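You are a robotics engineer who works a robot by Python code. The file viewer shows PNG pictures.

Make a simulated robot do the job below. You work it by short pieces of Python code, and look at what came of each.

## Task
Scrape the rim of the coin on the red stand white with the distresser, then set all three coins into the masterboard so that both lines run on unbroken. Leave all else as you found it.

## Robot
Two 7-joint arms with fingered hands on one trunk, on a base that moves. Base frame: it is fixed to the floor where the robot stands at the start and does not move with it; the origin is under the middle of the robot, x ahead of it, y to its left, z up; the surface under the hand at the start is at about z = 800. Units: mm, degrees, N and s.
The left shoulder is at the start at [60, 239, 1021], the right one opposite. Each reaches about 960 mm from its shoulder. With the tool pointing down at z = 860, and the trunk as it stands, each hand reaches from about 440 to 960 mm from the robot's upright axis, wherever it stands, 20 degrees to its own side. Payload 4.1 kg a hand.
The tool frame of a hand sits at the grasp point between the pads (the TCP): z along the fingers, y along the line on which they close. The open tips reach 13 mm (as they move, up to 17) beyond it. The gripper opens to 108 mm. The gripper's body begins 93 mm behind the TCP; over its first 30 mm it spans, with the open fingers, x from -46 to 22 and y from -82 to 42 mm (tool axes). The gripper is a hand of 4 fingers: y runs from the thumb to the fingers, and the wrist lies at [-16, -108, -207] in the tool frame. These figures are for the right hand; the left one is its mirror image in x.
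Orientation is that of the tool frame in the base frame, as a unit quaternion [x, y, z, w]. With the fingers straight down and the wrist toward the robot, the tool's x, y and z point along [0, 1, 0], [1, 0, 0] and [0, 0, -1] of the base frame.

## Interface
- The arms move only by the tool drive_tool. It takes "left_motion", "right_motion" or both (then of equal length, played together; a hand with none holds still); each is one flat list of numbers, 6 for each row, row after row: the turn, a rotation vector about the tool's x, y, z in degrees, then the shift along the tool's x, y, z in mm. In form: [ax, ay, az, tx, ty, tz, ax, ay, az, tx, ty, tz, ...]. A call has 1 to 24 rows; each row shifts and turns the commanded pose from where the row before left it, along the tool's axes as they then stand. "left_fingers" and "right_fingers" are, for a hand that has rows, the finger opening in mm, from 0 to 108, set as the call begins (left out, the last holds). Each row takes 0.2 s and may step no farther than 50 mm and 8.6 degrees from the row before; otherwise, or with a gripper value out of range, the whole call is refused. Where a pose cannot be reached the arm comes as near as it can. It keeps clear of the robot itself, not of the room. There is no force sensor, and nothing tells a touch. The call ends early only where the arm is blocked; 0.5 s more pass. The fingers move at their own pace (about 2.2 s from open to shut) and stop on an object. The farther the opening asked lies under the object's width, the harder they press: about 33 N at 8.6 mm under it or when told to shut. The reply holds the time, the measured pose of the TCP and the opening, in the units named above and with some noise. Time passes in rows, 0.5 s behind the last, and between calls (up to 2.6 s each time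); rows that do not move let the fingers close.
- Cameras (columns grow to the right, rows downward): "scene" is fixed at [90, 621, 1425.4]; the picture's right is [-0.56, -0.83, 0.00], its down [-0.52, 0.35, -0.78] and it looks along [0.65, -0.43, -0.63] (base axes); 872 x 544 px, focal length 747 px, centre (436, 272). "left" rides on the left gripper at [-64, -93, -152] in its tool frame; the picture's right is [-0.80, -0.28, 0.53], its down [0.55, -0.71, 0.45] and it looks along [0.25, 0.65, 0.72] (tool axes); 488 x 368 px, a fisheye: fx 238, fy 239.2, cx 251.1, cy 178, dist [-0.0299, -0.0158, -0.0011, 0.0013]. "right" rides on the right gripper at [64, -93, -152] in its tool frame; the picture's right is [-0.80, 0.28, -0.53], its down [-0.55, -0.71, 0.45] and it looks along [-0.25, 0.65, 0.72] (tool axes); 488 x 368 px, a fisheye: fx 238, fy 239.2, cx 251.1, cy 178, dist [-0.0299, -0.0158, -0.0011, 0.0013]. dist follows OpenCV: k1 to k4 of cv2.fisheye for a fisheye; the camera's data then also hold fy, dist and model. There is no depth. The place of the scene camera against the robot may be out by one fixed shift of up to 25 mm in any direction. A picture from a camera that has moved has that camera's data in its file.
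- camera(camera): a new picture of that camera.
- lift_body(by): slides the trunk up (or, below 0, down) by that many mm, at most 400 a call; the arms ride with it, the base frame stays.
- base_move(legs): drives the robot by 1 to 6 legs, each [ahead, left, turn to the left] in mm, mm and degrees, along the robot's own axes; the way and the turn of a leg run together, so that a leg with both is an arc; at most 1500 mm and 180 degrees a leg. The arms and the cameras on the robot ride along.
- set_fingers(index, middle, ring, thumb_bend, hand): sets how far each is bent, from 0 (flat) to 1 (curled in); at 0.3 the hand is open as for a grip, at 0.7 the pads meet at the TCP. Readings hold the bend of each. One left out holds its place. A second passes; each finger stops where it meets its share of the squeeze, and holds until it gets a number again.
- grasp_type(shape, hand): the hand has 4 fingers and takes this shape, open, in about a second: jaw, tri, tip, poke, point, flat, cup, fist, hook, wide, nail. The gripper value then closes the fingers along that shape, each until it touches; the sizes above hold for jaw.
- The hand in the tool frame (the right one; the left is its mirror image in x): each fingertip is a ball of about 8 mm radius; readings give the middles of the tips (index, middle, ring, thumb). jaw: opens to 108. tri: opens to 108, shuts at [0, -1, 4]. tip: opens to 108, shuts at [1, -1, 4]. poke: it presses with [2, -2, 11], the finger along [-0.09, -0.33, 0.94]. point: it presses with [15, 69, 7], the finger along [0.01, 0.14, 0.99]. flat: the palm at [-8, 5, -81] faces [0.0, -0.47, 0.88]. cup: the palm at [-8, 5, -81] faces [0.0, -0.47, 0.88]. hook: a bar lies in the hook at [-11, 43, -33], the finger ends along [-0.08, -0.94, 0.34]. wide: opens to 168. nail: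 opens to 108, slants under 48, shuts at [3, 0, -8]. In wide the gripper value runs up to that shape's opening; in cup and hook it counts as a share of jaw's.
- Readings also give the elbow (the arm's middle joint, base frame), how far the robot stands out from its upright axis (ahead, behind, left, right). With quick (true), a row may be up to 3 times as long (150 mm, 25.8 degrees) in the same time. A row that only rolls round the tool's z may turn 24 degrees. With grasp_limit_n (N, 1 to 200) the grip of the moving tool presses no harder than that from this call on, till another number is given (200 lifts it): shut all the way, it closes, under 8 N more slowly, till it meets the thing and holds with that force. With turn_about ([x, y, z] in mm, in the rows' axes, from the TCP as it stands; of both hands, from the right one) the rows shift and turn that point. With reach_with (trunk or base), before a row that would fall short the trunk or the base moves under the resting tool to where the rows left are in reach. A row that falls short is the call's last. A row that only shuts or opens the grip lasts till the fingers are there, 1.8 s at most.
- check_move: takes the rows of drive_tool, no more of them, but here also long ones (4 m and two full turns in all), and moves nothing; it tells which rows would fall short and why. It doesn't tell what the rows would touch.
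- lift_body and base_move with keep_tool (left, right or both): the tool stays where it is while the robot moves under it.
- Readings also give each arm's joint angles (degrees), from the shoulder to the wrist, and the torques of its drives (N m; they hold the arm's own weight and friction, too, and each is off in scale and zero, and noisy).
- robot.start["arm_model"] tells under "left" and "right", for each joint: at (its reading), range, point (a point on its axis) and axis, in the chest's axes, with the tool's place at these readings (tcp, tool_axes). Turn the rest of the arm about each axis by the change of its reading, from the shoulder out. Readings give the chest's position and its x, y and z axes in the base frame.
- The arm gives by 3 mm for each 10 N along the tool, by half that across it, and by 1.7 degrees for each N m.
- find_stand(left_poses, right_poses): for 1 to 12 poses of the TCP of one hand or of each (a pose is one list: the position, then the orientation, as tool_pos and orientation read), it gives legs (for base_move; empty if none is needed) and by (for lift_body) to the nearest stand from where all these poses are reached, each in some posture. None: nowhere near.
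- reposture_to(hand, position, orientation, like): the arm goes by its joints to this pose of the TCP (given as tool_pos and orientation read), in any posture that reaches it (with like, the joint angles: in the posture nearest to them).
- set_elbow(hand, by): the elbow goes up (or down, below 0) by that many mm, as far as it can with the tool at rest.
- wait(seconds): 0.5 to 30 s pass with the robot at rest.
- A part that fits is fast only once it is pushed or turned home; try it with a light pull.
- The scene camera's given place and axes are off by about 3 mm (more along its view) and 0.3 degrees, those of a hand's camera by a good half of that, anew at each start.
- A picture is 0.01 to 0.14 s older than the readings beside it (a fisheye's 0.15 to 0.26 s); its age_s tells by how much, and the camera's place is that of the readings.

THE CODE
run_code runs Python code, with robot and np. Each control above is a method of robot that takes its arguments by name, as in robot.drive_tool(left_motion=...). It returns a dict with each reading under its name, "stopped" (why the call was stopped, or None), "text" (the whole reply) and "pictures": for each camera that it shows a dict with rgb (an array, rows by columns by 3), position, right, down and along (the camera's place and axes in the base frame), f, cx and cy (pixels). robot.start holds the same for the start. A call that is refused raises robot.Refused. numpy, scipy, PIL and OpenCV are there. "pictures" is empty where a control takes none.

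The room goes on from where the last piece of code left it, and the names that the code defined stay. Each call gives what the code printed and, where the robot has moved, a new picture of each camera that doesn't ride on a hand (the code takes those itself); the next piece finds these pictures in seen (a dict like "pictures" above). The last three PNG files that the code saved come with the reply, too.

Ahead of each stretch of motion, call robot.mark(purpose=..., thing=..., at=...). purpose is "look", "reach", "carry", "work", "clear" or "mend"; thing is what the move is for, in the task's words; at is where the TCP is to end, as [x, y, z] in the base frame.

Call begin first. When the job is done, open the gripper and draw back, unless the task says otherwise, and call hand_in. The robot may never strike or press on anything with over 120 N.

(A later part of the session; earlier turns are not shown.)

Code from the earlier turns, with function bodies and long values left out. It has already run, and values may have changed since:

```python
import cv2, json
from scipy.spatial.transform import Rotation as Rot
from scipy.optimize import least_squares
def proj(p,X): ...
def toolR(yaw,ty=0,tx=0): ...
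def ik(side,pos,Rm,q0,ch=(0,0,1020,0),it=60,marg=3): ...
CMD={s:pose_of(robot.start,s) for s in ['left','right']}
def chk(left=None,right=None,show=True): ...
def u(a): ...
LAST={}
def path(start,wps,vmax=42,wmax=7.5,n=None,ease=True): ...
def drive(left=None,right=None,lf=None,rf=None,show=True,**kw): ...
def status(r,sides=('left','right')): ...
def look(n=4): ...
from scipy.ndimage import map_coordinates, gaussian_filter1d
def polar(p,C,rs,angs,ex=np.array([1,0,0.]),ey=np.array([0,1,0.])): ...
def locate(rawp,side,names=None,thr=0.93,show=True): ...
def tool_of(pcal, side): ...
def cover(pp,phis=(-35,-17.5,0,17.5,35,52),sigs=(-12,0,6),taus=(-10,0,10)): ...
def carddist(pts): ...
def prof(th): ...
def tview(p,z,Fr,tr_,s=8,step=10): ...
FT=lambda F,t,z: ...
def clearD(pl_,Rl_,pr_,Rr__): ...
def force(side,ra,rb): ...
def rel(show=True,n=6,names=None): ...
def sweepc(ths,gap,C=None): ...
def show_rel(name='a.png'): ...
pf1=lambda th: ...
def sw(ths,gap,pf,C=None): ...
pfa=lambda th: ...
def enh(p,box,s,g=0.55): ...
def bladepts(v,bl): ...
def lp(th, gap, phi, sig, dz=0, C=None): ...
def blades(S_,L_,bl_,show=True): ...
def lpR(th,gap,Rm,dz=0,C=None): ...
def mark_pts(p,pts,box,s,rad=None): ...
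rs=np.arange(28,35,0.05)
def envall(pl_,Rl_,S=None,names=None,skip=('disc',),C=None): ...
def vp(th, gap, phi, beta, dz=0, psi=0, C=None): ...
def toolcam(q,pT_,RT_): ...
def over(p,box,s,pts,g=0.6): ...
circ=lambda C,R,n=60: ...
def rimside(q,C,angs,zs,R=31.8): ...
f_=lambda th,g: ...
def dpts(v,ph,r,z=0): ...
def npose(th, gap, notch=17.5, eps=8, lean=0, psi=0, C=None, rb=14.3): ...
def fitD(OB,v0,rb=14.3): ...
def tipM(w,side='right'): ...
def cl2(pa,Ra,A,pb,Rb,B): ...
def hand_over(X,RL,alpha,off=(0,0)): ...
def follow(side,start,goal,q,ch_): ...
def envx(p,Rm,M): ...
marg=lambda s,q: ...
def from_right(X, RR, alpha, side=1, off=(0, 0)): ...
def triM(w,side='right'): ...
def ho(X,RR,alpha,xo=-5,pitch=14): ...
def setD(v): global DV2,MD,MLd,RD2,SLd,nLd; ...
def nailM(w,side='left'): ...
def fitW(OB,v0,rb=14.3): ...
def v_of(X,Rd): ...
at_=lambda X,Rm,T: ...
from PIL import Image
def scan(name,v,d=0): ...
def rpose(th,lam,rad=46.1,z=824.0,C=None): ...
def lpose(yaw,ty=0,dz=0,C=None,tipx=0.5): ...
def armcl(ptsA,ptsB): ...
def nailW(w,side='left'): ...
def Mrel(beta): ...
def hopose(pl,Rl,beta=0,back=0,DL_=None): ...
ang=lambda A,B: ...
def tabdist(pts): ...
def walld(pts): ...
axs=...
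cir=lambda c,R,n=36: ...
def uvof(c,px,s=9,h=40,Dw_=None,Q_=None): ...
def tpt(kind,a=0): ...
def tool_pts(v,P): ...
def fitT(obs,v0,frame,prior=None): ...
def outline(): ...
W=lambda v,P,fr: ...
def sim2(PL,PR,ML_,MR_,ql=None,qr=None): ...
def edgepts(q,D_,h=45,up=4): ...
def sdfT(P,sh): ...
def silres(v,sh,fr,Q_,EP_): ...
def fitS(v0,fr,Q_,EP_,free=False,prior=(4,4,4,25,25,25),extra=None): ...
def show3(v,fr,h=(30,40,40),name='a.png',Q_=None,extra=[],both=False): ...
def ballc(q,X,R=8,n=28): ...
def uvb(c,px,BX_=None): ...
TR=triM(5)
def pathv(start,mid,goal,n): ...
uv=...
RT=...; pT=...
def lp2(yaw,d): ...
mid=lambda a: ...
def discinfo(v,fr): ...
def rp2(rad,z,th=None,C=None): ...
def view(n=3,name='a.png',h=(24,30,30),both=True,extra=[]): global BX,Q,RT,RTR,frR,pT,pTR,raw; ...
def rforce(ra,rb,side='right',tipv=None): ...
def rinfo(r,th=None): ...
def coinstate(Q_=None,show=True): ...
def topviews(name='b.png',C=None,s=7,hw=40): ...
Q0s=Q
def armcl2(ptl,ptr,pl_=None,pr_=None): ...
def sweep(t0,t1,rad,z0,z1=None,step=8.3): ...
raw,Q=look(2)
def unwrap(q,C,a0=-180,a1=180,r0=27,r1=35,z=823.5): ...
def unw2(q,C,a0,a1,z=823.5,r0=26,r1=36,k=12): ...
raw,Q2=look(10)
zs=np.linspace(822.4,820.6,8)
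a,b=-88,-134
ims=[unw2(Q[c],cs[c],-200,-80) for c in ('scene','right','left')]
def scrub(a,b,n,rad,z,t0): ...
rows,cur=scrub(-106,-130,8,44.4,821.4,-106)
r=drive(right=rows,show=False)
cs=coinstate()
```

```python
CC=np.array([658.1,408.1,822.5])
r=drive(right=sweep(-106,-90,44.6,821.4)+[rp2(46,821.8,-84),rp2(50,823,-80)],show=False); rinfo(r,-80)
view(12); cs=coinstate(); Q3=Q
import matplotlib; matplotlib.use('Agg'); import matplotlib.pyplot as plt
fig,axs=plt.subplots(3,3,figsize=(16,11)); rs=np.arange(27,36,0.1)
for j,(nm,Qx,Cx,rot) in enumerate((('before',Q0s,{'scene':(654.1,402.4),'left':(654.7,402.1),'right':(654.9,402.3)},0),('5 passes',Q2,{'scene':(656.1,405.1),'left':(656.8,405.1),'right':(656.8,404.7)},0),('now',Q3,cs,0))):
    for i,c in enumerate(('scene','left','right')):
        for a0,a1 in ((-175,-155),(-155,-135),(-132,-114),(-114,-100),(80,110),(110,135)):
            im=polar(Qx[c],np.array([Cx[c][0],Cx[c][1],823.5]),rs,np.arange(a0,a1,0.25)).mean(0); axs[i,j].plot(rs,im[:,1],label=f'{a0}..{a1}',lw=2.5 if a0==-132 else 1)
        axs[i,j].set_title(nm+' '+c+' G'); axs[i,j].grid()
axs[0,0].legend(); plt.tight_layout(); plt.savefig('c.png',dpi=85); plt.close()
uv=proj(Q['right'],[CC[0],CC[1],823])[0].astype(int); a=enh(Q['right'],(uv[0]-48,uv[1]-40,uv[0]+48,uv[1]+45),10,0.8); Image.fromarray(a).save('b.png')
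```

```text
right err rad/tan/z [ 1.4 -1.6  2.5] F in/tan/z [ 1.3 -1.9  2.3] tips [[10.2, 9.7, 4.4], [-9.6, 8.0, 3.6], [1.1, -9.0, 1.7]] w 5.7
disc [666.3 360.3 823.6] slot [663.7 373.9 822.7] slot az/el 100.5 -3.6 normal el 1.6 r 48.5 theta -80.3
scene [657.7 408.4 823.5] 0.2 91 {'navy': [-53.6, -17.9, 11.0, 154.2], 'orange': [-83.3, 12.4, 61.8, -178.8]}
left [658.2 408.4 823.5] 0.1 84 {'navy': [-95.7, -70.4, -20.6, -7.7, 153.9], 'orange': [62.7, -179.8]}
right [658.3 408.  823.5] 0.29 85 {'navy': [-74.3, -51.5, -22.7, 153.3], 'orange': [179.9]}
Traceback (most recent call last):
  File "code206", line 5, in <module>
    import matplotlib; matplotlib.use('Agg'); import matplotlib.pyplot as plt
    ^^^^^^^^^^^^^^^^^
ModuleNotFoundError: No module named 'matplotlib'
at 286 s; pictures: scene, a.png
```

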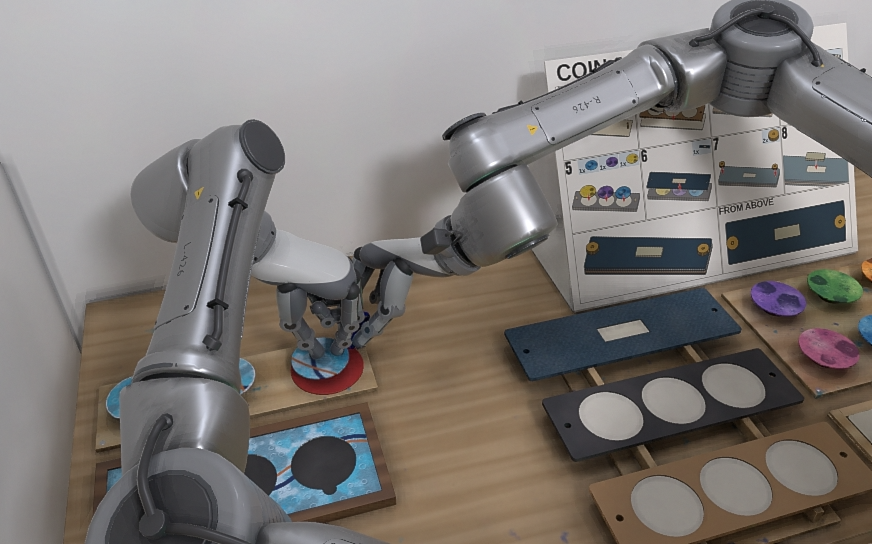

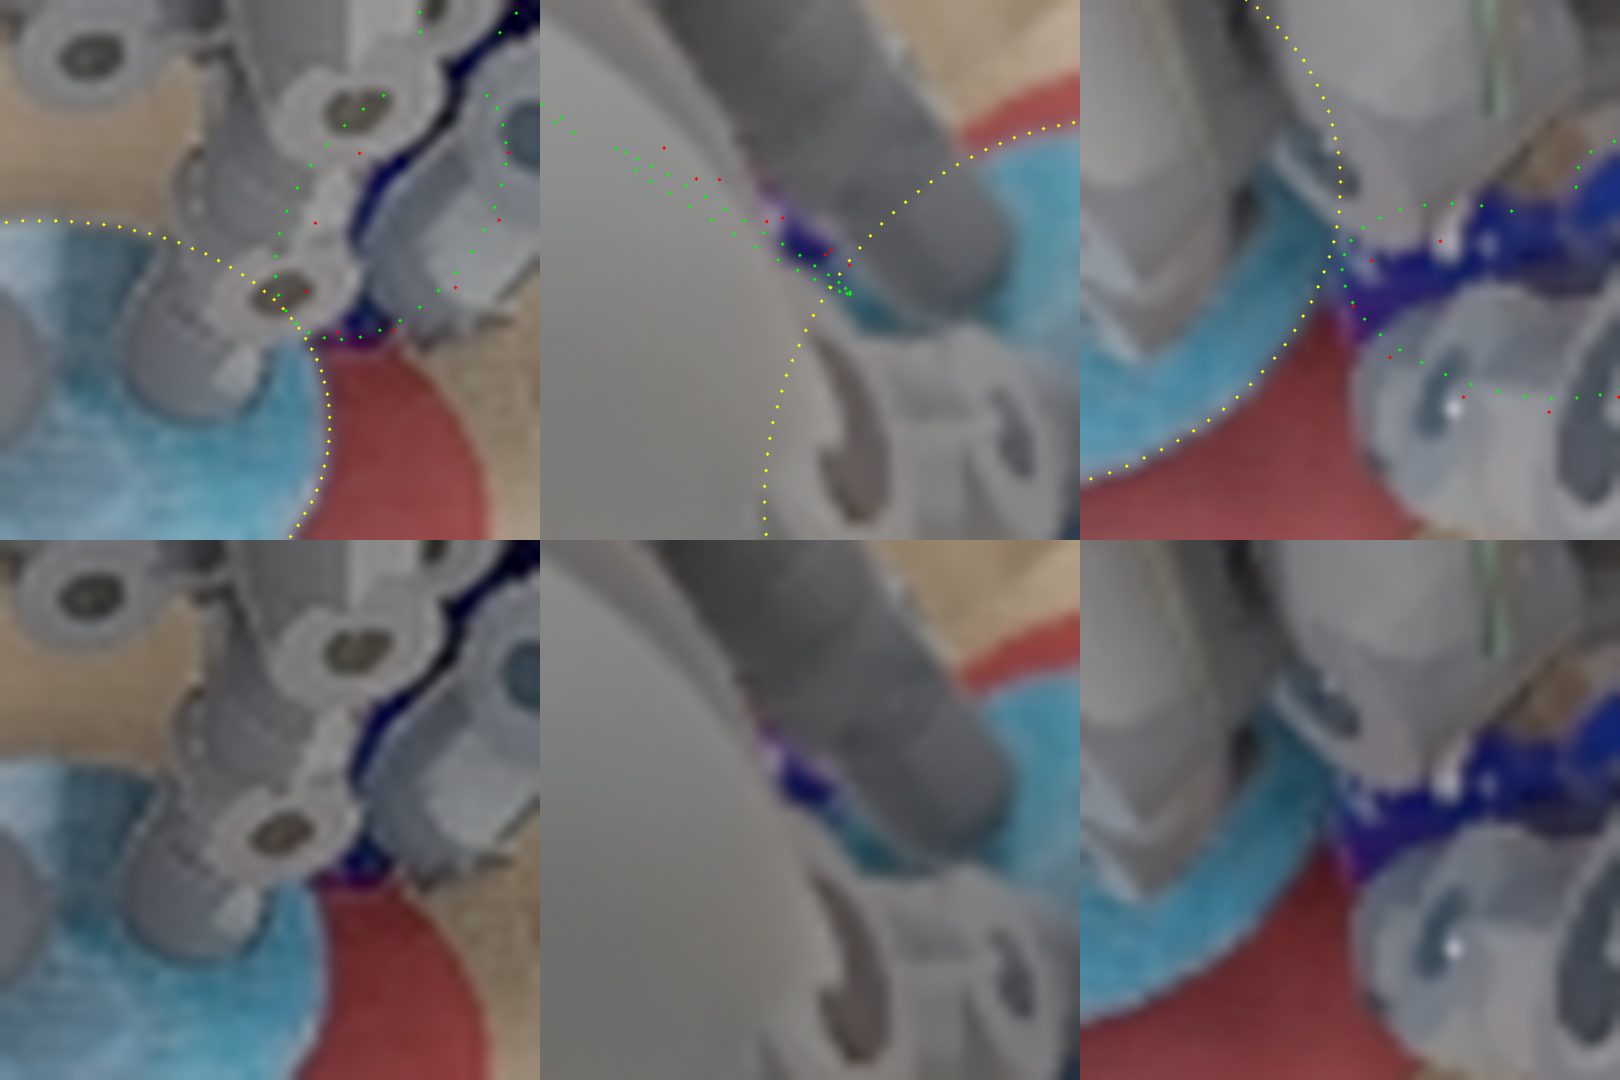

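```python
Q3=Q; cs3=cs; rs=np.arange(28.5,34.1,0.5)
sets=(('before',Q0s,{'scene':(654.1,402.4),'left':(654.7,402.1),'right':(654.9,402.3)}),('5 passes',Q2,{'scene':(656.1,405.1),'left':(656.8,405.1),'right':(656.8,404.7)}),('now',Q3,cs3))
print(rs)
for c in ('scene','right','left'):
    for a0,a1 in ((-175,-155),(-155,-137),(-132,-116),(-114,-100)):
        for nm,Qx,Cx in sets:
            im=polar(Qx[c],np.array([Cx[c][0],Cx[c][1],823.5]),rs,np.arange(a0,a1,0.25)).mean(0)
            print(c,a0,a1,nm.ljust(9),'R',im[:,0].round().astype(int),'G',im[:,1].round().astype(int))
ims=[unw2(Qx[c],Cx[c],-200,-80) for c in ('scene','right') for nm,Qx,Cx in sets]; Image.fromarray(np.vstack(ims)).save('c.png')
uv=proj(Q['right'],[CC[0],CC[1],823])[0].astype(int); a=enh(Q['right'],(uv[0]-48,uv[1]-30,uv[0]+48,uv[1]+45),9,0.8)
uv=proj(Q['scene'],[CC[0],CC[1],823])[0].astype(int); b=enh(Q['scene'],(uv[0]-40,uv[1]-35,uv[0]+40,uv[1]+40),9,0.8); Image.fromarray(np.hstack([a,b])).save('b.png')
```

```text
[28.5 29.  29.5 30.  30.5 31.  31.5 32.  32.5 33.  33.5 34. ]
scene -175 -155 before    R [79 81 85 89 90 85 76 64 56 55 59 66] G [132 132 133 131 124 110  88  63  42  28  23  22]
scene -175 -155 5 passes  R [75 76 80 86 90 90 82 70 60 57 60 66] G [122 123 125 126 124 114  95  70  47  32  25  23]
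scene -175 -155 now       R [ 80  81  84  90  98 104 102  92  78  69  66  68] G [118 118 118 120 123 120 108  86  60  39  27  22]
scene -155 -137 before    R [75 79 84 91 98 97 85 69 57 56 61 68] G [132 133 133 134 131 119  94  63  38  25  22  23]
scene -155 -137 5 passes  R [68 71 77 85 92 89 78 68 64 68 75 81] G [121 121 121 122 119 103  78  52  34  27  26  26]
scene -155 -137 now       R [67 69 72 80 91 95 87 74 66 66 72 79] G [119 118 117 119 121 113  90  62  39  28  25  26]
scene -132 -116 before    R [52 55 61 71 78 72 53 31 16 14 21 29] G [117 117 119 124 123 108  78  45  21  11  12  17]
scene -132 -116 5 passes  R [43 46 52 63 75 75 64 54 53 58 63 67] G [ 97  97  98 102 102  87  61  36  22  18  18  18]
scene -132 -116 now       R [41 44 48 55 64 70 69 64 63 66 70 74] G [91 91 90 89 87 79 62 42 28 22 20 20]
scene -114 -100 before    R [49 50 54 55 49 37 26 21 18 16 12  9] G [108 108 109 106  93  73  54  41  33  26  19  14]
scene -114 -100 5 passes  R [29 29 34 45 57 61 54 45 41 42 44 44] G [77 76 78 83 86 79 60 38 23 16 14 12]
scene -114 -100 now       R [34 33 37 45 56 62 59 53 51 54 58 62] G [77 77 78 81 82 76 59 39 25 19 18 18]
right -175 -155 before    R [80 80 80 82 85 92 96 86 72 67 70 77] G [135 136 136 136 134 133 122  94  60  37  26  25]
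right -175 -155 5 passes  R [75 76 77 80 84 86 83 76 74 76 82 89] G [125 126 126 125 122 111  90  65  44  32  29  30]
right -175 -155 now       R [81 82 83 86 93 96 92 85 80 83 89 95] G [125 126 125 125 123 115  95  68  45  33  30  31]
right -155 -137 before    R [76 80 84 88 91 89 83 73 64 62 67 74] G [137 138 139 138 133 120  99  72  46  29  23  24]
right -155 -137 5 passes  R [66 69 72 76 81 86 82 71 65 67 72 78] G [119 121 121 121 119 113  94  66  43  31  26  27]
right -155 -137 now       R [71 73 76 82 87 89 86 79 72 74 81 86] G [126 126 127 128 125 114  94  68  43  30  27  27]
right -132 -116 before    R [55 57 61 65 69 68 63 57 56 58 62 65] G [120 121 121 119 113  99  77  54  35  24  21  21]
right -132 -116 5 passes  R [44 46 49 53 57 58 58 56 57 60 66 71] G [ 99 100 100  99  94  84  68  50  34  25  22  22]
right -132 -116 now       R [43 45 48 53 59 64 64 61 57 59 64 70] G [96 96 97 97 97 90 76 56 37 25 21 22]
right -114 -100 before    R [49 48 44 38 31 28 28 26 23 20 17 15] G [103  98  89  76  63  52  45  38  32  25  20  16]
right -114 -100 5 passes  R [35 35 37 39 43 47 49 50 51 53 57 61] G [88 87 87 87 85 80 69 53 37 25 19 18]
right -114 -100 now       R [35 36 37 41 47 53 56 56 56 57 62 66] G [87 87 87 87 87 83 71 54 37 25 20 19]
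left -175 -155 before    R [80 81 83 86 89 91 90 82 75 77 84 91] G [134 135 135 134 129 119  99  71  45  33  30  31]
left -175 -155 5 passes  R [ 75  76  78  83  90  98 104 107 111 116 122 127] G [121 121 120 118 113 104  88  70  55  46  43  43]
left -175 -155 now       R [ 84  85  88  92 100 108 112 113 115 119 125 130] G [123 123 122 121 117 108  91  71  54  46  44  45]
left -155 -137 before    R [75 79 84 89 92 88 82 77 77 81 87 91] G [135 135 135 133 124 105  80  56  39  31  30  31]
left -155 -137 5 passes  R [ 63  67  74  81  90  98 103 103 103 105 109 114] G [116 116 117 116 112 104  89  71  55  46  44  48]
left -155 -137 now       R [ 67  70  75  82  91  99 105 110 113 116 121 125] G [119 117 116 112 105  94  80  65  52  43  41  41]
left -132 -116 before    R [56 58 61 66 69 67 58 47 38 36 38 39] G [122 121 121 119 114 100  77  51  29  17  13  12]
left -132 -116 5 passes  R [ 49  51  55  60  67  73  79  85  92 101 109 113] G [93 93 92 90 86 80 73 68 66 71 78 84]
left -132 -116 now       R [ 49  52  57  63  71  80  87  93  97 102 105 108] G [90 91 91 90 86 80 71 59 49 43 39 38]
left -114 -100 before    R [54 54 54 51 43 32 22 15 11 10 11 15] G [116 114 111 103  88  70  51  37  26  20  18  19]
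left -114 -100 5 passes  R [50 49 49 50 50 50 50 51 51 52 53 55] G [51 51 51 51 51 51 51 51 51 52 53 54]
left -114 -100 now       R [54 55 55 56 57 57 56 54 53 53 53 53] G [56 56 57 57 58 57 56 55 54 53 53 52]
at 286 s; pictures: c.png, b.png
```

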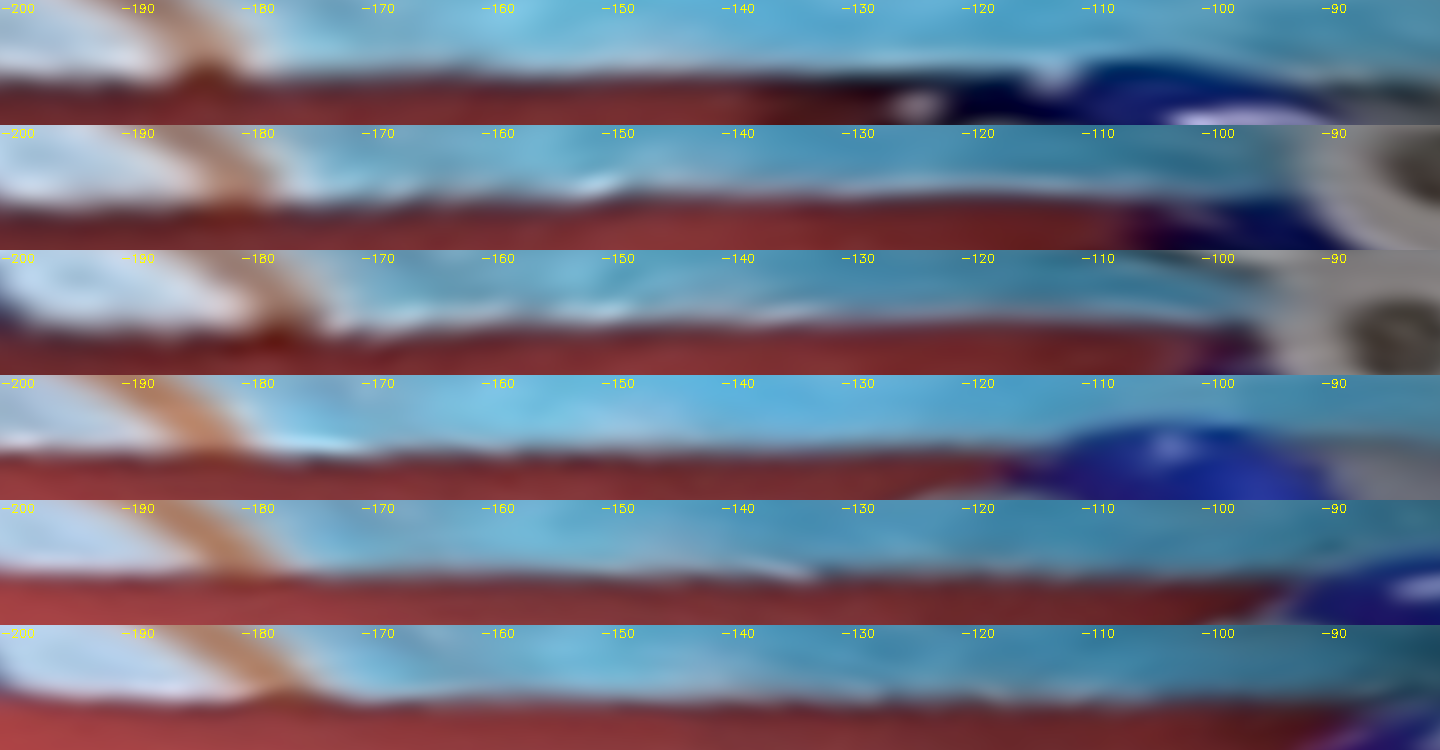

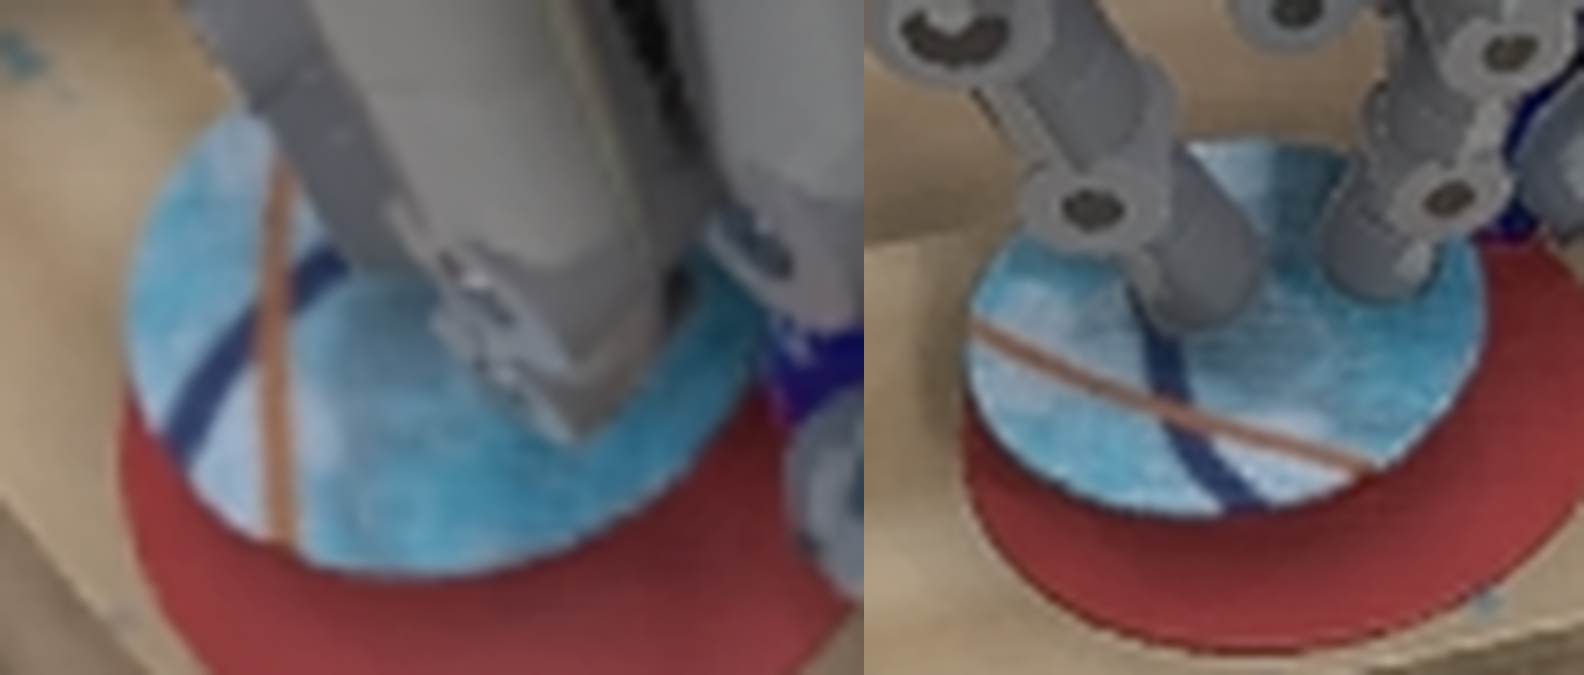

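```python
ch=(39.1,136.6,1016.5,12.1); ql=np.array(LAST['r']['left_joint angles']); qr0=np.array(LAST['r']['right_joint angles'])
M64=tipM(64,'left'); M78=tipM(78,'left')
for th in (-80,-90,-100):
    p=rp2(46.4,826,th); q,e,ptr=follow('right',CMD['right'],p,qr0,ch); print('th',th,'card',carddist(ptr)); q=ql.copy()
    for yaw in range(-110,-225,-10):
        L_=(np.array([CC[0],CC[1],828.5]),toolR(yaw)); q,e,ptl=ik('left',*L_,q,ch)
        print('  ',yaw,'rel',yaw-th,round(e),marg('left',q),cl2(*L_,M64,*p,TR),'arms',armcl2(ptl,ptr,L_,p),envall(*L_,M64[1],M64[0],skip=('index','thumb')))
```

```text
th -80 card 91
   -110 rel -30 0 20 (np.float64(-9.0), 'index', 'thumb') arms 122 (np.float64(10.5), 'plank', 'index')
   -120 rel -40 0 14 (np.float64(-3.0), 'index', 'thumb') arms 121 (np.float64(10.5), 'plank', 'index')
   -130 rel -50 0 7 (np.float64(4.9), 'index', 'thumb') arms 117 (np.float64(10.5), 'plank', 'index')
   -140 rel -60 0 3 (np.float64(11.5), 'curl', 'thumb') arms 113 (np.float64(10.5), 'plank', 'index')
   -150 rel -70 0 3 (np.float64(9.8), 'curl', 'thumb') arms 111 (np.float64(10.5), 'plank', 'index')
   -160 rel -80 0 3 (np.float64(10.6), 'curl', 'thumb') arms 99 (np.float64(10.5), 'plank', 'index')
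   -170 rel -90 0 3 (np.float64(13.8), 'curl', 'thumb') arms 86 (np.float64(10.5), 'plank', 'index')
   -180 rel -100 0 3 (np.float64(17.9), 'curl', 'thumb') arms 75 (np.float64(10.5), 'plank', 'index')
   -190 rel -110 0 3 (np.float64(14.9), 'thumb', 'index') arms 65 (np.float64(10.5), 'plank', 'index')
   -200 rel -120 0 3 (np.float64(6.2), 'thumb', 'index') arms 56 (np.float64(10.5), 'plank', 'index')
   -210 rel -130 0 3 (np.float64(-2.3), 'thumb', 'index') arms 47 (np.float64(10.5), 'plank', 'index')
   -220 rel -140 11 3 (np.float64(-10.3), 'thumb', 'index') arms 34 (np.float64(10.5), 'plank', 'index')
th -90 card 108
   -110 rel -20 0 20 (np.float64(-11.1), 'index', 'thumb') arms 122 (np.float64(10.5), 'plank', 'index')
   -120 rel -30 0 14 (np.float64(-9.0), 'index', 'thumb') arms 122 (np.float64(10.5), 'plank', 'index')
   -130 rel -40 0 7 (np.float64(-3.0), 'index', 'thumb') arms 121 (np.float64(10.5), 'plank', 'index')
   -140 rel -50 0 3 (np.float64(4.9), 'index', 'thumb') arms 110 (np.float64(10.5), 'plank', 'index')
   -150 rel -60 0 3 (np.float64(11.5), 'curl', 'thumb') arms 100 (np.float64(10.5), 'plank', 'index')
   -160 rel -70 0 3 (np.float64(9.8), 'curl', 'thumb') arms 89 (np.float64(10.5), 'plank', 'index')
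   -170 rel -80 0 3 (np.float64(10.6), 'curl', 'thumb') arms 78 (np.float64(10.5), 'plank', 'index')
   -180 rel -90 0 3 (np.float64(13.8), 'curl', 'thumb') arms 68 (np.float64(10.5), 'plank', 'index')
   -190 rel -100 0 3 (np.float64(17.9), 'curl', 'thumb') arms 60 (np.float64(10.5), 'plank', 'index')
   -200 rel -110 0 3 (np.float64(14.9), 'thumb', 'index') arms 52 (np.float64(10.5), 'plank', 'index')
   -210 rel -120 0 3 (np.float64(6.2), 'thumb', 'index') arms 45 (np.float64(10.5), 'plank', 'index')
   -220 rel -130 11 3 (np.float64(-2.3), 'thumb', 'index') arms 33 (np.float64(10.5), 'plank', 'index')
th -100 card 121
   -110 rel -10 0 20 (np.float64(-10.6), 'index', 'thumb') arms 122 (np.float64(10.5), 'plank', 'index')
   -120 rel -20 0 14 (np.float64(-11.1), 'index', 'thumb') arms 117 (np.float64(10.5), 'plank', 'index')
   -130 rel -30 0 7 (np.float64(-9.0), 'index', 'thumb') arms 107 (np.float64(10.5), 'plank', 'index')
   -140 rel -40 0 3 (np.float64(-3.0), 'index', 'thumb') arms 96 (np.float64(10.5), 'plank', 'index')
   -150 rel -50 0 3 (np.float64(4.9), 'index', 'thumb') arms 87 (np.float64(10.5), 'plank', 'index')
   -160 rel -60 0 3 (np.float64(11.5), 'curl', 'thumb') arms 77 (np.float64(10.5), 'plank', 'index')
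   -170 rel -70 0 3 (np.float64(9.8), 'curl', 'thumb') arms 67 (np.float64(10.5), 'plank', 'index')
   -180 rel -80 0 3 (np.float64(10.6), 'curl', 'thumb') arms 58 (np.float64(10.5), 'plank', 'index')
   -190 rel -90 0 3 (np.float64(13.8), 'curl', 'thumb') arms 51 (np.float64(10.5), 'plank', 'index')
   -200 rel -100 0 3 (np.float64(17.9), 'curl', 'thumb') arms 45 (np.float64(10.5), 'plank', 'index')
   -210 rel -110 0 3 (np.float64(14.9), 'thumb', 'index') arms 40 (np.float64(10.5), 'plank', 'index')
   -220 rel -120 11 3 (np.float64(6.2), 'thumb', 'index') arms 29 (np.float64(10.5), 'plank', 'index')
at 286 s; pictures: none, as the robot has not moved
```

```python
TS=-85
Lo=(np.array([CC[0],CC[1],845.0])-[0.8,-1.8,0],toolR(-136))
PL_=path(CMD['left'],[(CMD['left'][0]+[0,0,16],CMD['left'][1]),Lo],n=7)
PR_=path(CMD['right'],[rp2(62,826,TS)],n=4)+[rp2(62,826,TS)]*3
for i,(a,b) in enumerate(zip(PL_,PR_)): print(i,cl2(np.maximum(a[0],[0,0,836]),a[1],tipM(min(78,6+11*(i+1)),'left'),*b,TR))
print(cl2(Lo[0]-[0,0,19],Lo[1],M78,*PR_[-1],TR))
c=chk(PL_,PR_)
if 'every row' in c['text']:
    robot.mark(purpose='reach',thing='coin on the red stand',at=[CC[0],CC[1],826])
    r=drive(PL_,PR_,lf=78)
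    view(3); cs=coinstate(); topviews(); print(pT,pT-CMD['left'][0])
```

```text
0 (np.float64(13.1), 'index', 'thumb')
1 (np.float64(14.4), 'index', 'thumb')
2 (np.float64(15.9), 'index', 'thumb')
3 (np.float64(17.8), 'index', 'thumb')
4 (np.float64(19.5), 'index', 'thumb')
5 (np.float64(21.5), 'index', 'thumb')
6 (np.float64(22.9), 'index', 'thumb')
(np.float64(20.0), 'index', 'thumb')
every row is in reach
left fingertips at the last pose, as now bent (base frame): [[650.0, 404.0, 841.0], [667.0, 407.0, 896.0], [682.0, 397.0, 906.0], [666.0, 419.0, 842.0]]
right fingertips at the last pose, as now bent (base frame): [[671.0, 357.0, 833.0], [670.0, 341.0, 822.0], [660.0, 285.0, 875.0], [652.0, 348.0, 829.0]]
t 288.4 stopped None chest [41.5, 136.2, 1015.8]
left [658.9 410.1 844. ] err [ 1.6  0.2 -1. ] rot [ 0.  -0.3 -0.2] w 82.2 tips [[-0.2, 45.8, 4.9], [9.1, -3.4, -50.3], [26.6, -7.7, -60.2], [6.0, -47.3, 3.1]] bend [0.41, 0.93, 0.95, 0.4] 
   q [83.1, 37.7, -60.2, 64.7, 122.0, -107.2, -96.6] tau [27.28, 9.2, 10.62, -0.06, 0.14, -0.42, 0.01]
right [663.3 345.7 831.3] err [-0.2 -1.5  2.9] rot [-0.1  0.1 -0.1] w 4.8 tips [[9.7, 9.5, 3.9], [-9.6, 8.0, 3.6], [-27.7, -4.9, -70.6], [0.9, -9.9, 2.8]] bend [0.69, 0.7, 1.0, 0.68] 
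   q [93.1, 40.2, -84.0, 97.9, -126.5, 53.8, -64.6] tau [31.25, 3.99, 7.81, -0.99, -0.03, -0.48, 0.05]
disc [663.7 346.8 827.5] slot [662.2 360.5 826.7] slot az/el 96.0 -3.4 normal el 2.0 r 61.6 theta -84.8
scene [657.8 408.1 823.5] 0.29 104 {'navy': [-9.2, 154.1], 'orange': [62.4, -179.1]}
left [657.8 407.9 823.5] 0.19 96 {'navy': [-23.5, 153.8], 'orange': [-20.8, 63.0, -179.8]}
right [658.1 407.6 823.5] 0.18 76 {'navy': [-125.6, 41.4], 'orange': [-179.9]}
[658.5 409.4 844.8] [ 1.2 -0.5 -0.2]
at 288 s; pictures: scene, a.png, b.png
```

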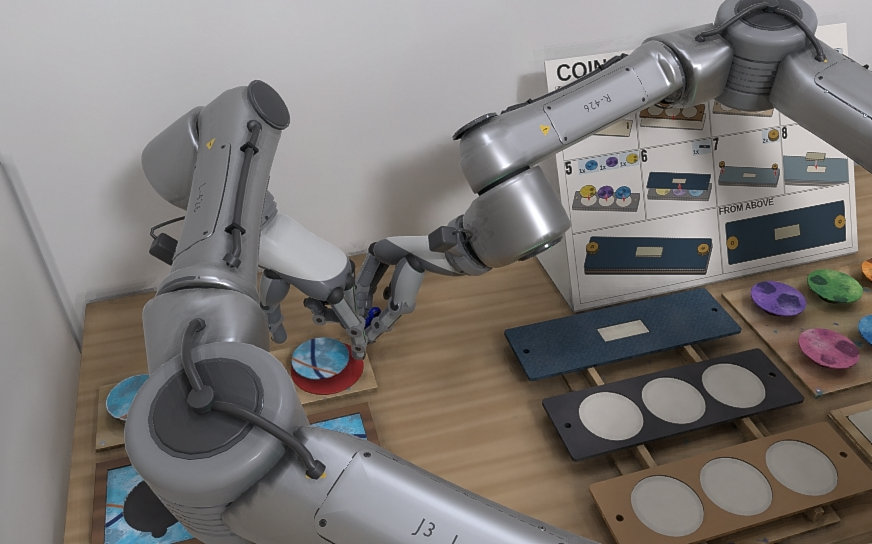

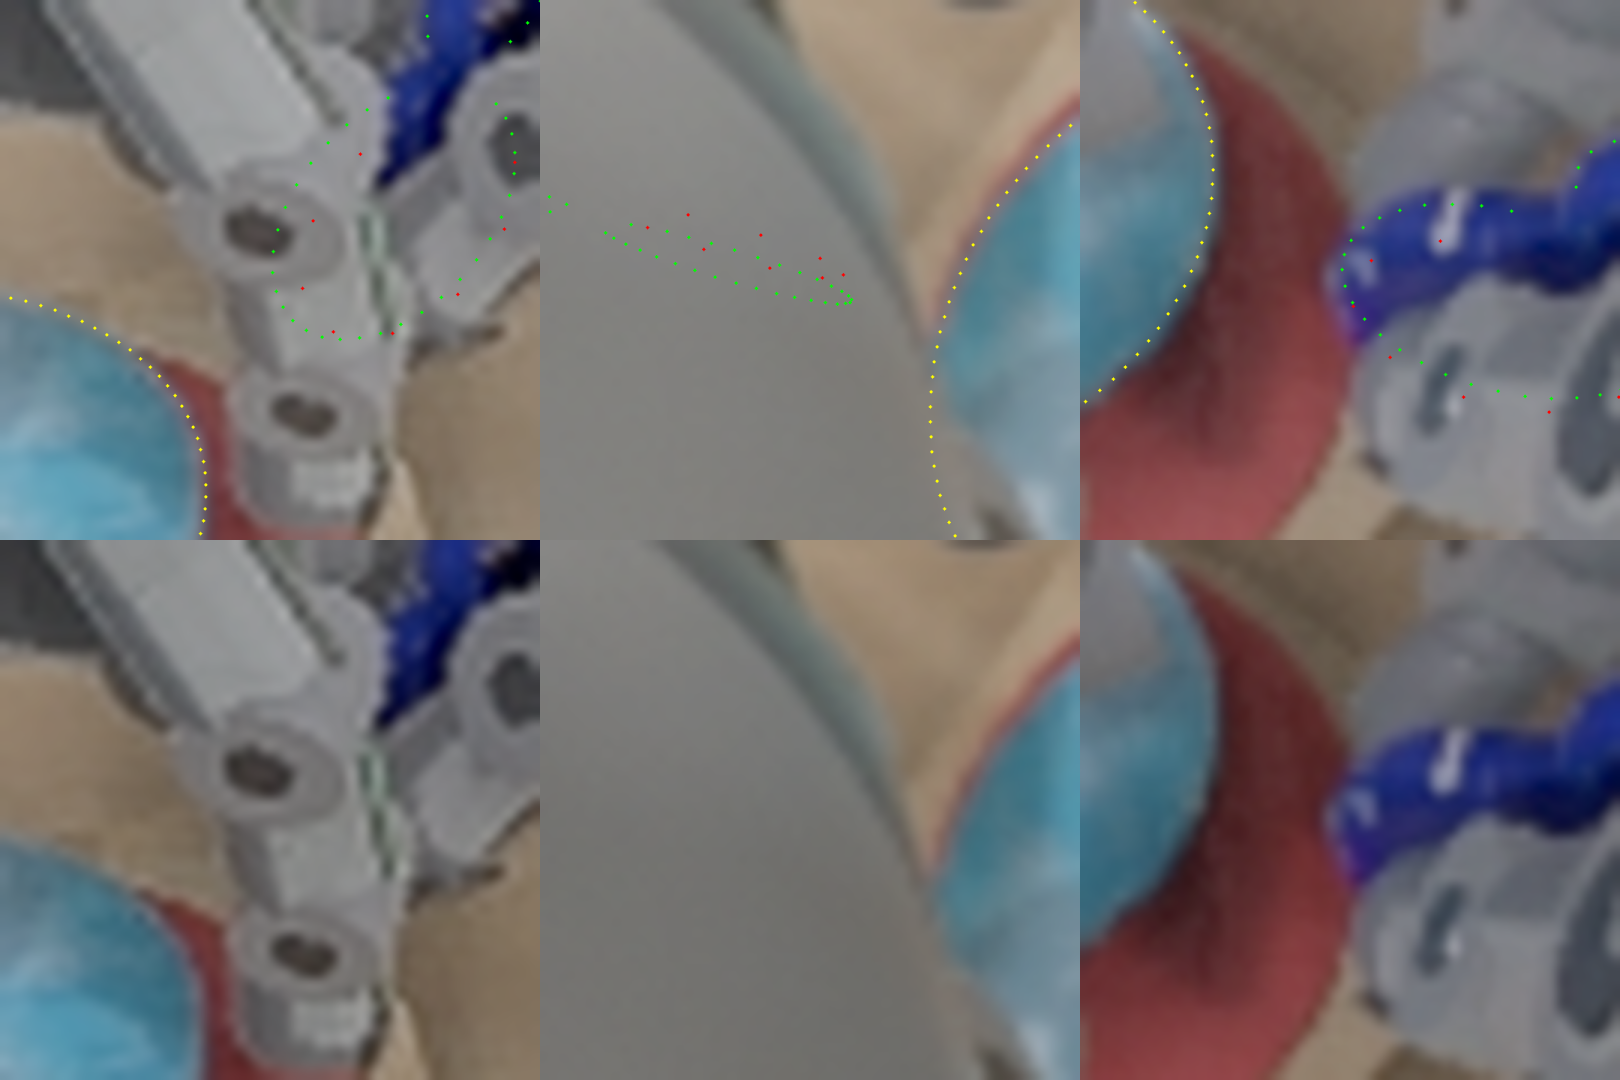

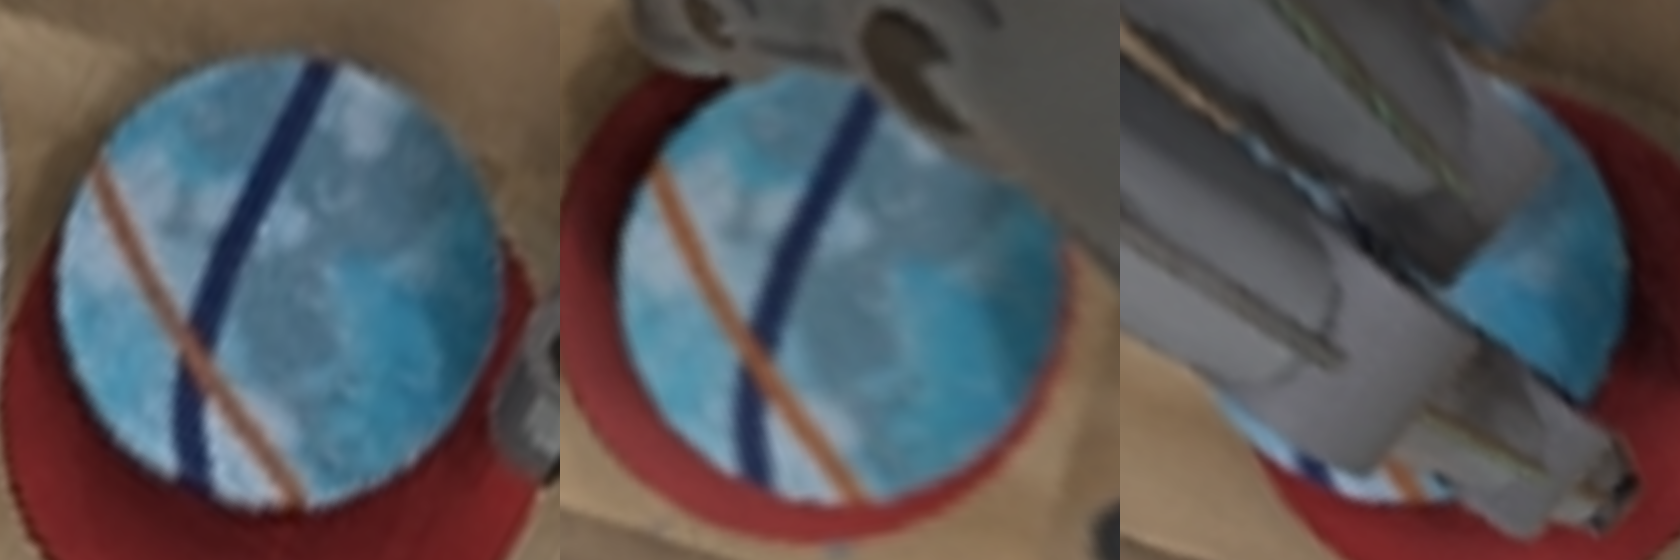

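```python
CC=np.array([657.8,408.0,822.5]); PM=np.array([1.9,-0.5,4.0]); eL=np.array([1.3,-0.3,-0.4])
def lpin(yaw,dz=0,C=None,e=None,pm=None):
    C=CC if C is None else C; Rm=toolR(yaw); return np.array([C[0],C[1],822.5+dz])-Rm@(PM if pm is None else pm)-(eL if e is None else e),Rm
r=drive(left=[lpin(-136,11),lpin(-136,4),lpin(-136,0)],lf=72,grasp_limit_n=4)
view(3); print(pT,pT-CMD['left'][0],'coin in left frame',RT.T@(CC-pT))
tf=np.array(r['left_fingertips']); ims=[]
for c,hh in (('scene',55),('left',80)):
    uv=proj(Q[c],CC)[0].astype(int); box=(uv[0]-hh,uv[1]-hh,uv[0]+hh,uv[1]+hh); ex_=[(cir(CC+[0,0,1],31.8,60),(0,255,0))]
    for i,rad in ((0,6.8),(3,8)): ex_.append((ballc(Q[c],pT+RT@tf[i],rad),(255,255,0)))
    ims.append(cv2.resize(over(Q[c],box,880//(2*hh),ex_),(800,800),interpolation=cv2.INTER_AREA))
Image.fromarray(np.hstack(ims)).save('a.png')
```

```text
t 289.5 stopped None chest [41.5, 136.3, 1015.8]
left [655.7 409.7 827.8] err [0.9 0.4 0.9] rot [ 0.  -0.3 -0.2] w 78.7 tips [[-0.3, 44.5, 4.9], [9.9, -4.8, -50.5], [26.6, -7.7, -60.2], [5.8, -44.5, 3.1]] bend [0.41, 0.93, 0.95, 0.42] 
   q [81.5, 37.8, -60.3, 66.1, 121.0, -105.9, -96.7] tau [27.37, 8.71, 10.96, 0.72, 0.11, -0.26, 0.05]
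disc [663.1 346.9 827.7] slot [661.6 360.6 826.9] slot az/el 96.0 -3.4 normal el 2.0 r 61.3 theta -85.1
[655.5 408.8 827.3] [ 0.7 -0.5  0.4] coin in left frame [ 2.1 -1.1  4.8]
at 290 s; pictures: scene, a.png
```

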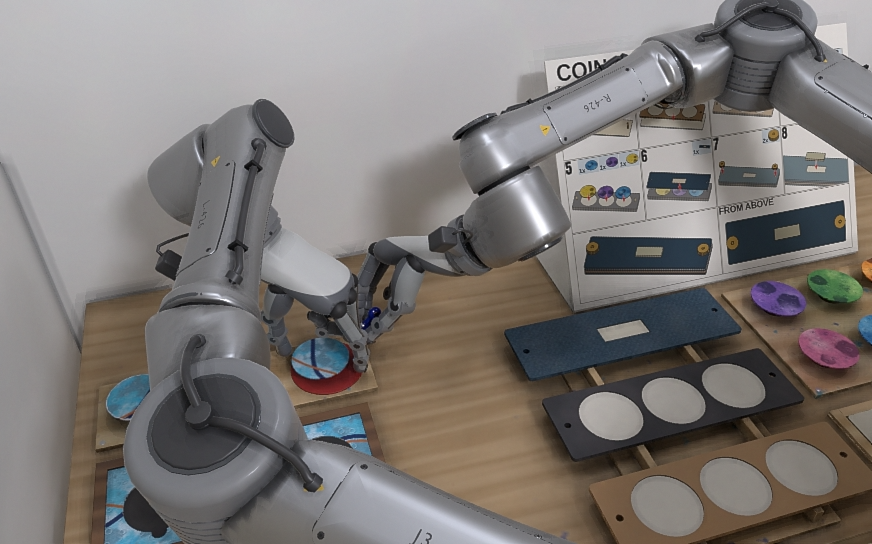

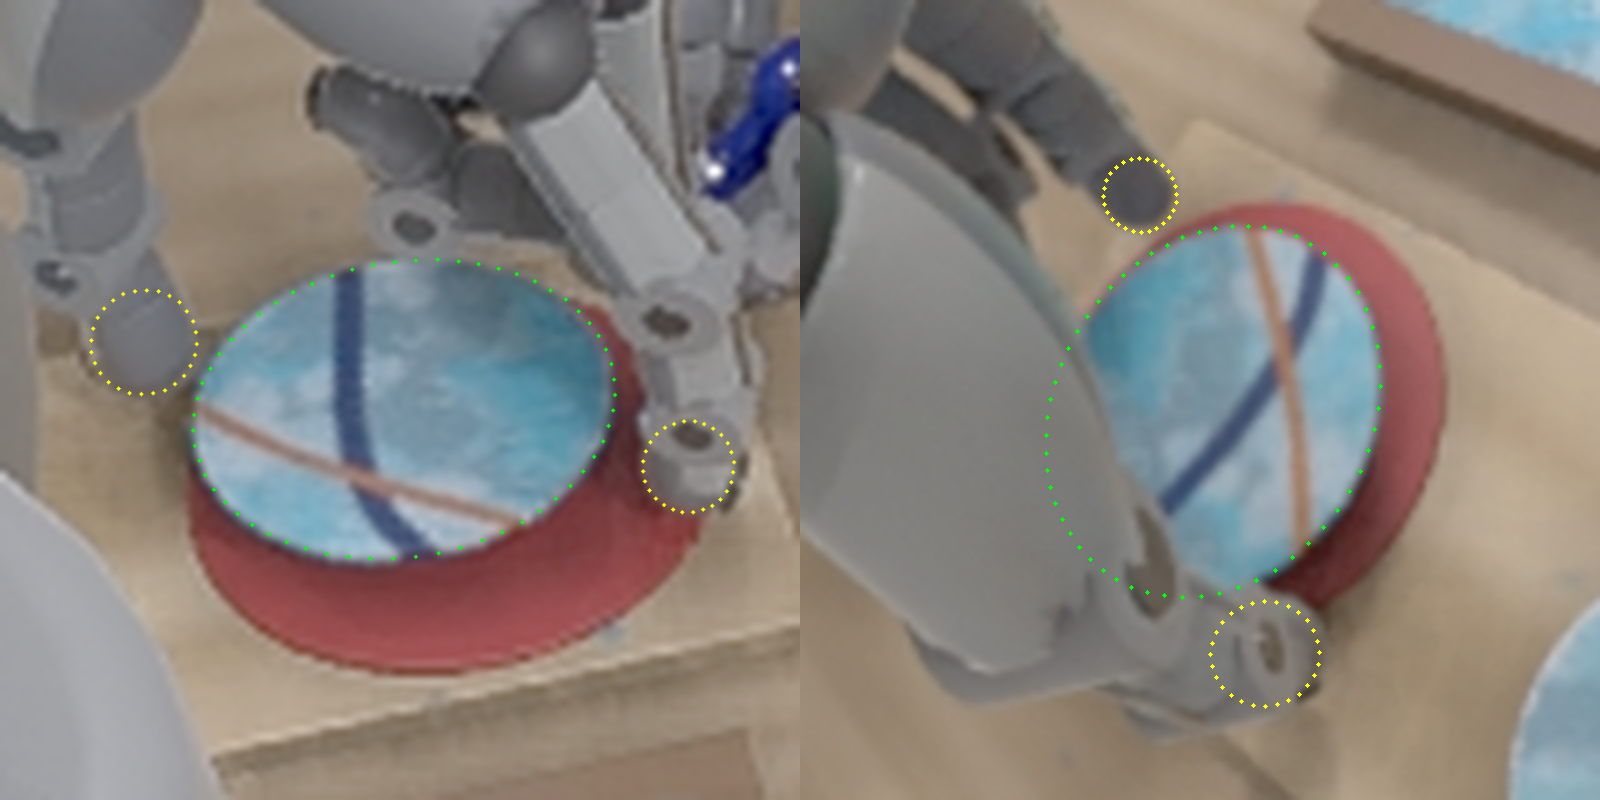

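```python
eL=np.array([0.8,-0.3,0.5])
r=drive(left=[lpin(-136,-0.3)]*7,lf=54,grasp_limit_n=5)
if 58<r['left_gripper_width']<67:
    CS=np.array([655.6,403.0,822.5])
    robot.mark(purpose='work',thing='rim of the coin on the red stand',at=lpin(-136,4,CS)[0].round(1).tolist())
    r=drive(left=[lpin(-136,2),lpin(-136,4,(CC+CS)/2),lpin(-136,4,CS)])
raw,Q=look(3)
for c in ('left','right'): Q[c]=locate(raw[c],c,show=False)
pT,RT=tool_of(Q['left'],'left'); print(pT)
def coinfit(C0,cams=('scene','left','right'),show=True,Q_=None,R=31.75,prior=(3,3,3,10,10)):
    Q_=Q_ or Q; v=np.r_[C0,0,0].astype(float); v0=v.copy()
    basis=lambda v:Rot.from_rotvec(np.radians([v[3],v[4],0])).as_matrix()
    for it,w in enumerate((3.5,2.0,1.5)):
        B=basis(v); obs=[]
        for c in cams:
            angs=np.arange(0,360,3.); rs=np.arange(R-w,R+w,0.1); im=polar(Q_[c],v[:3],rs,angs,B[:,0],B[:,1])
            g=-gaussian_filter1d(im[...,2],3,axis=1,order=1,mode='nearest'); k=g.argmax(1); st=g.max(1)
            ins=polar(Q_[c],v[:3],np.array([R-w-0.5]),angs,B[:,0],B[:,1])[:,0]
            ok=(k>1)&(k<len(rs)-2)&(st>0.5)&(ins[:,2]-ins[:,0]>12)
            X=v[:3]+rs[k][:,None]*(np.cos(np.radians(angs))[:,None]*B[:,0]+np.sin(np.radians(angs))[:,None]*B[:,1])
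            if ok.sum(): obs.append((Q_[c]['position'],(X[ok]-Q_[c]['position'])))
        def res(v):
            n=basis(v)[:,2]; o=[]
            for P_,d in obs:
                t=((v[:3]-P_)@n)/(d@n); o.append(np.linalg.norm(P_+t[:,None]*d-v[:3],axis=1)-R)
            return np.r_[np.concatenate(o)/0.3,(v-v0)/np.array(prior)]
        s=least_squares(res,v,loss='cauchy',f_scale=1.0); v=s.x
    if show: print('coin top centre',v[:3].round(1),'tilt',v[3:].round(1),'n',[len(d) for _,d in obs],'med',np.median(np.abs(s.fun[:-5]*0.3)).round(2))
    return v
v=coinfit(pT+RT@PM+[0,0,1]); print('in left frame',RT.T@(v[:3]-[0,0,1]-pT))
```

```text
t 291.5 stopped None chest [41.6, 136.3, 1015.8]
left [656.7 408.5 825.3] err [ 1.4 -0.8 -0.4] rot [ 0.  -0.3 -0.2] w 53.8 tips [[0.7, 35.9, 3.8], [9.9, -4.8, -50.5], [26.6, -7.7, -60.2], [3.0, -35.0, 2.5]] bend [0.49, 0.93, 0.95, 0.51] 
   q [81.4, 37.6, -60.3, 65.8, 120.9, -105.9, -96.9] tau [27.58, 8.52, 9.63, 1.05, 0.15, -0.34, 0.07]
[656.  409.3 825.6]
coin top centre [654.3 407.7 827.3] tilt [-8.8  9.4] n [44, 42, 18] med 0.24
in left frame [-0.1  2.4 -0.7]
at 292 s; pictures: scene
```

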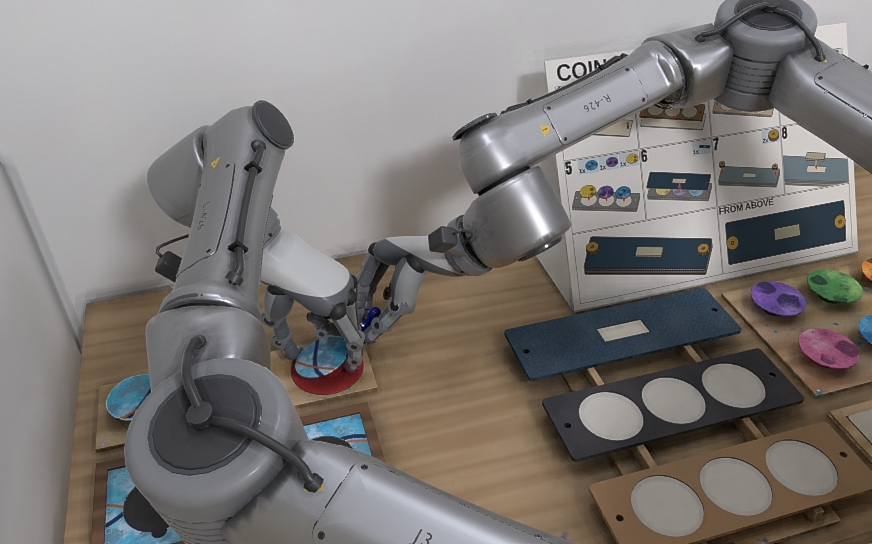

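```python
def pinchview(v,name='a.png',r_=None):
    r_=r_ or LAST['r']; tf=np.array(r_['left_fingertips']); ims=[]; B=Rot.from_rotvec(np.radians([v[3],v[4],0])).as_matrix()
    ring=np.array([v[:3]+31.75*(B@u(a)) for a in range(0,360,6)])
    for c,hh in (('scene',55),('left',80),('right',80)):
        uv=proj(Q[c],v[:3])[0].astype(int); box=(uv[0]-hh,uv[1]-hh,uv[0]+hh,uv[1]+hh); ex_=[(ring,(0,255,0))]
        if box[0]<0 or box[1]<0: continue
        for i,rad in ((0,6.8),(3,8)): ex_.append((ballc(Q[c],pT+RT@tf[i],rad),(255,255,0)))
        ims.append(cv2.resize(over(Q[c],box,880//(2*hh),ex_),(600,600),interpolation=cv2.INTER_AREA))
    Image.fromarray(np.hstack(ims)).save(name)
pinchview(v)
```

```text
at 292 s; pictures: a.png
```

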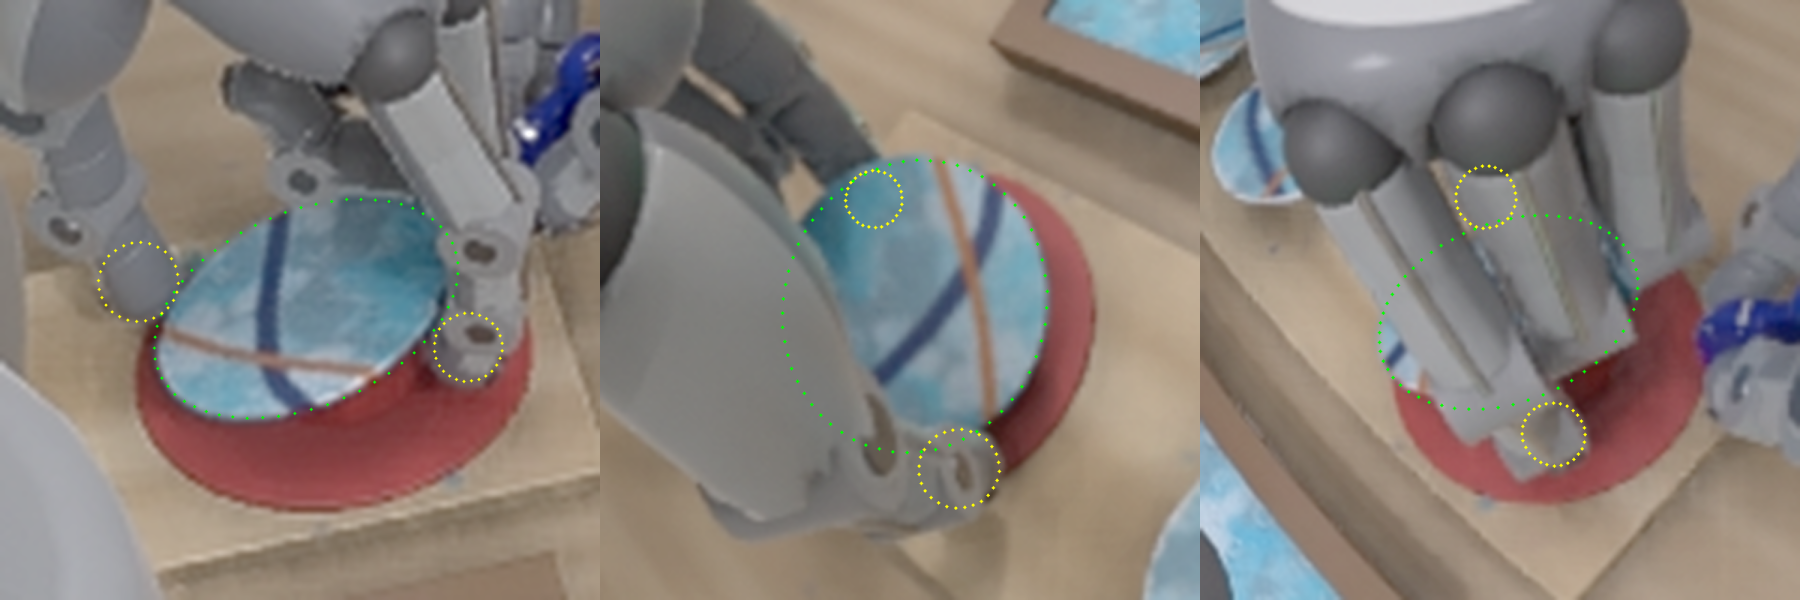

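```python
raw,Q=look(10)
for c in ('left','right'): Q[c]=locate(raw[c],c,show=False)
uv=proj(Q['scene'],v[:3])[0].astype(int); b=enh(Q['scene'],(uv[0]-36,uv[1]-28,uv[0]+40,uv[1]+32),18,0.7); Image.fromarray(b).save('b.png')
```

```text
at 292 s; pictures: b.png
```

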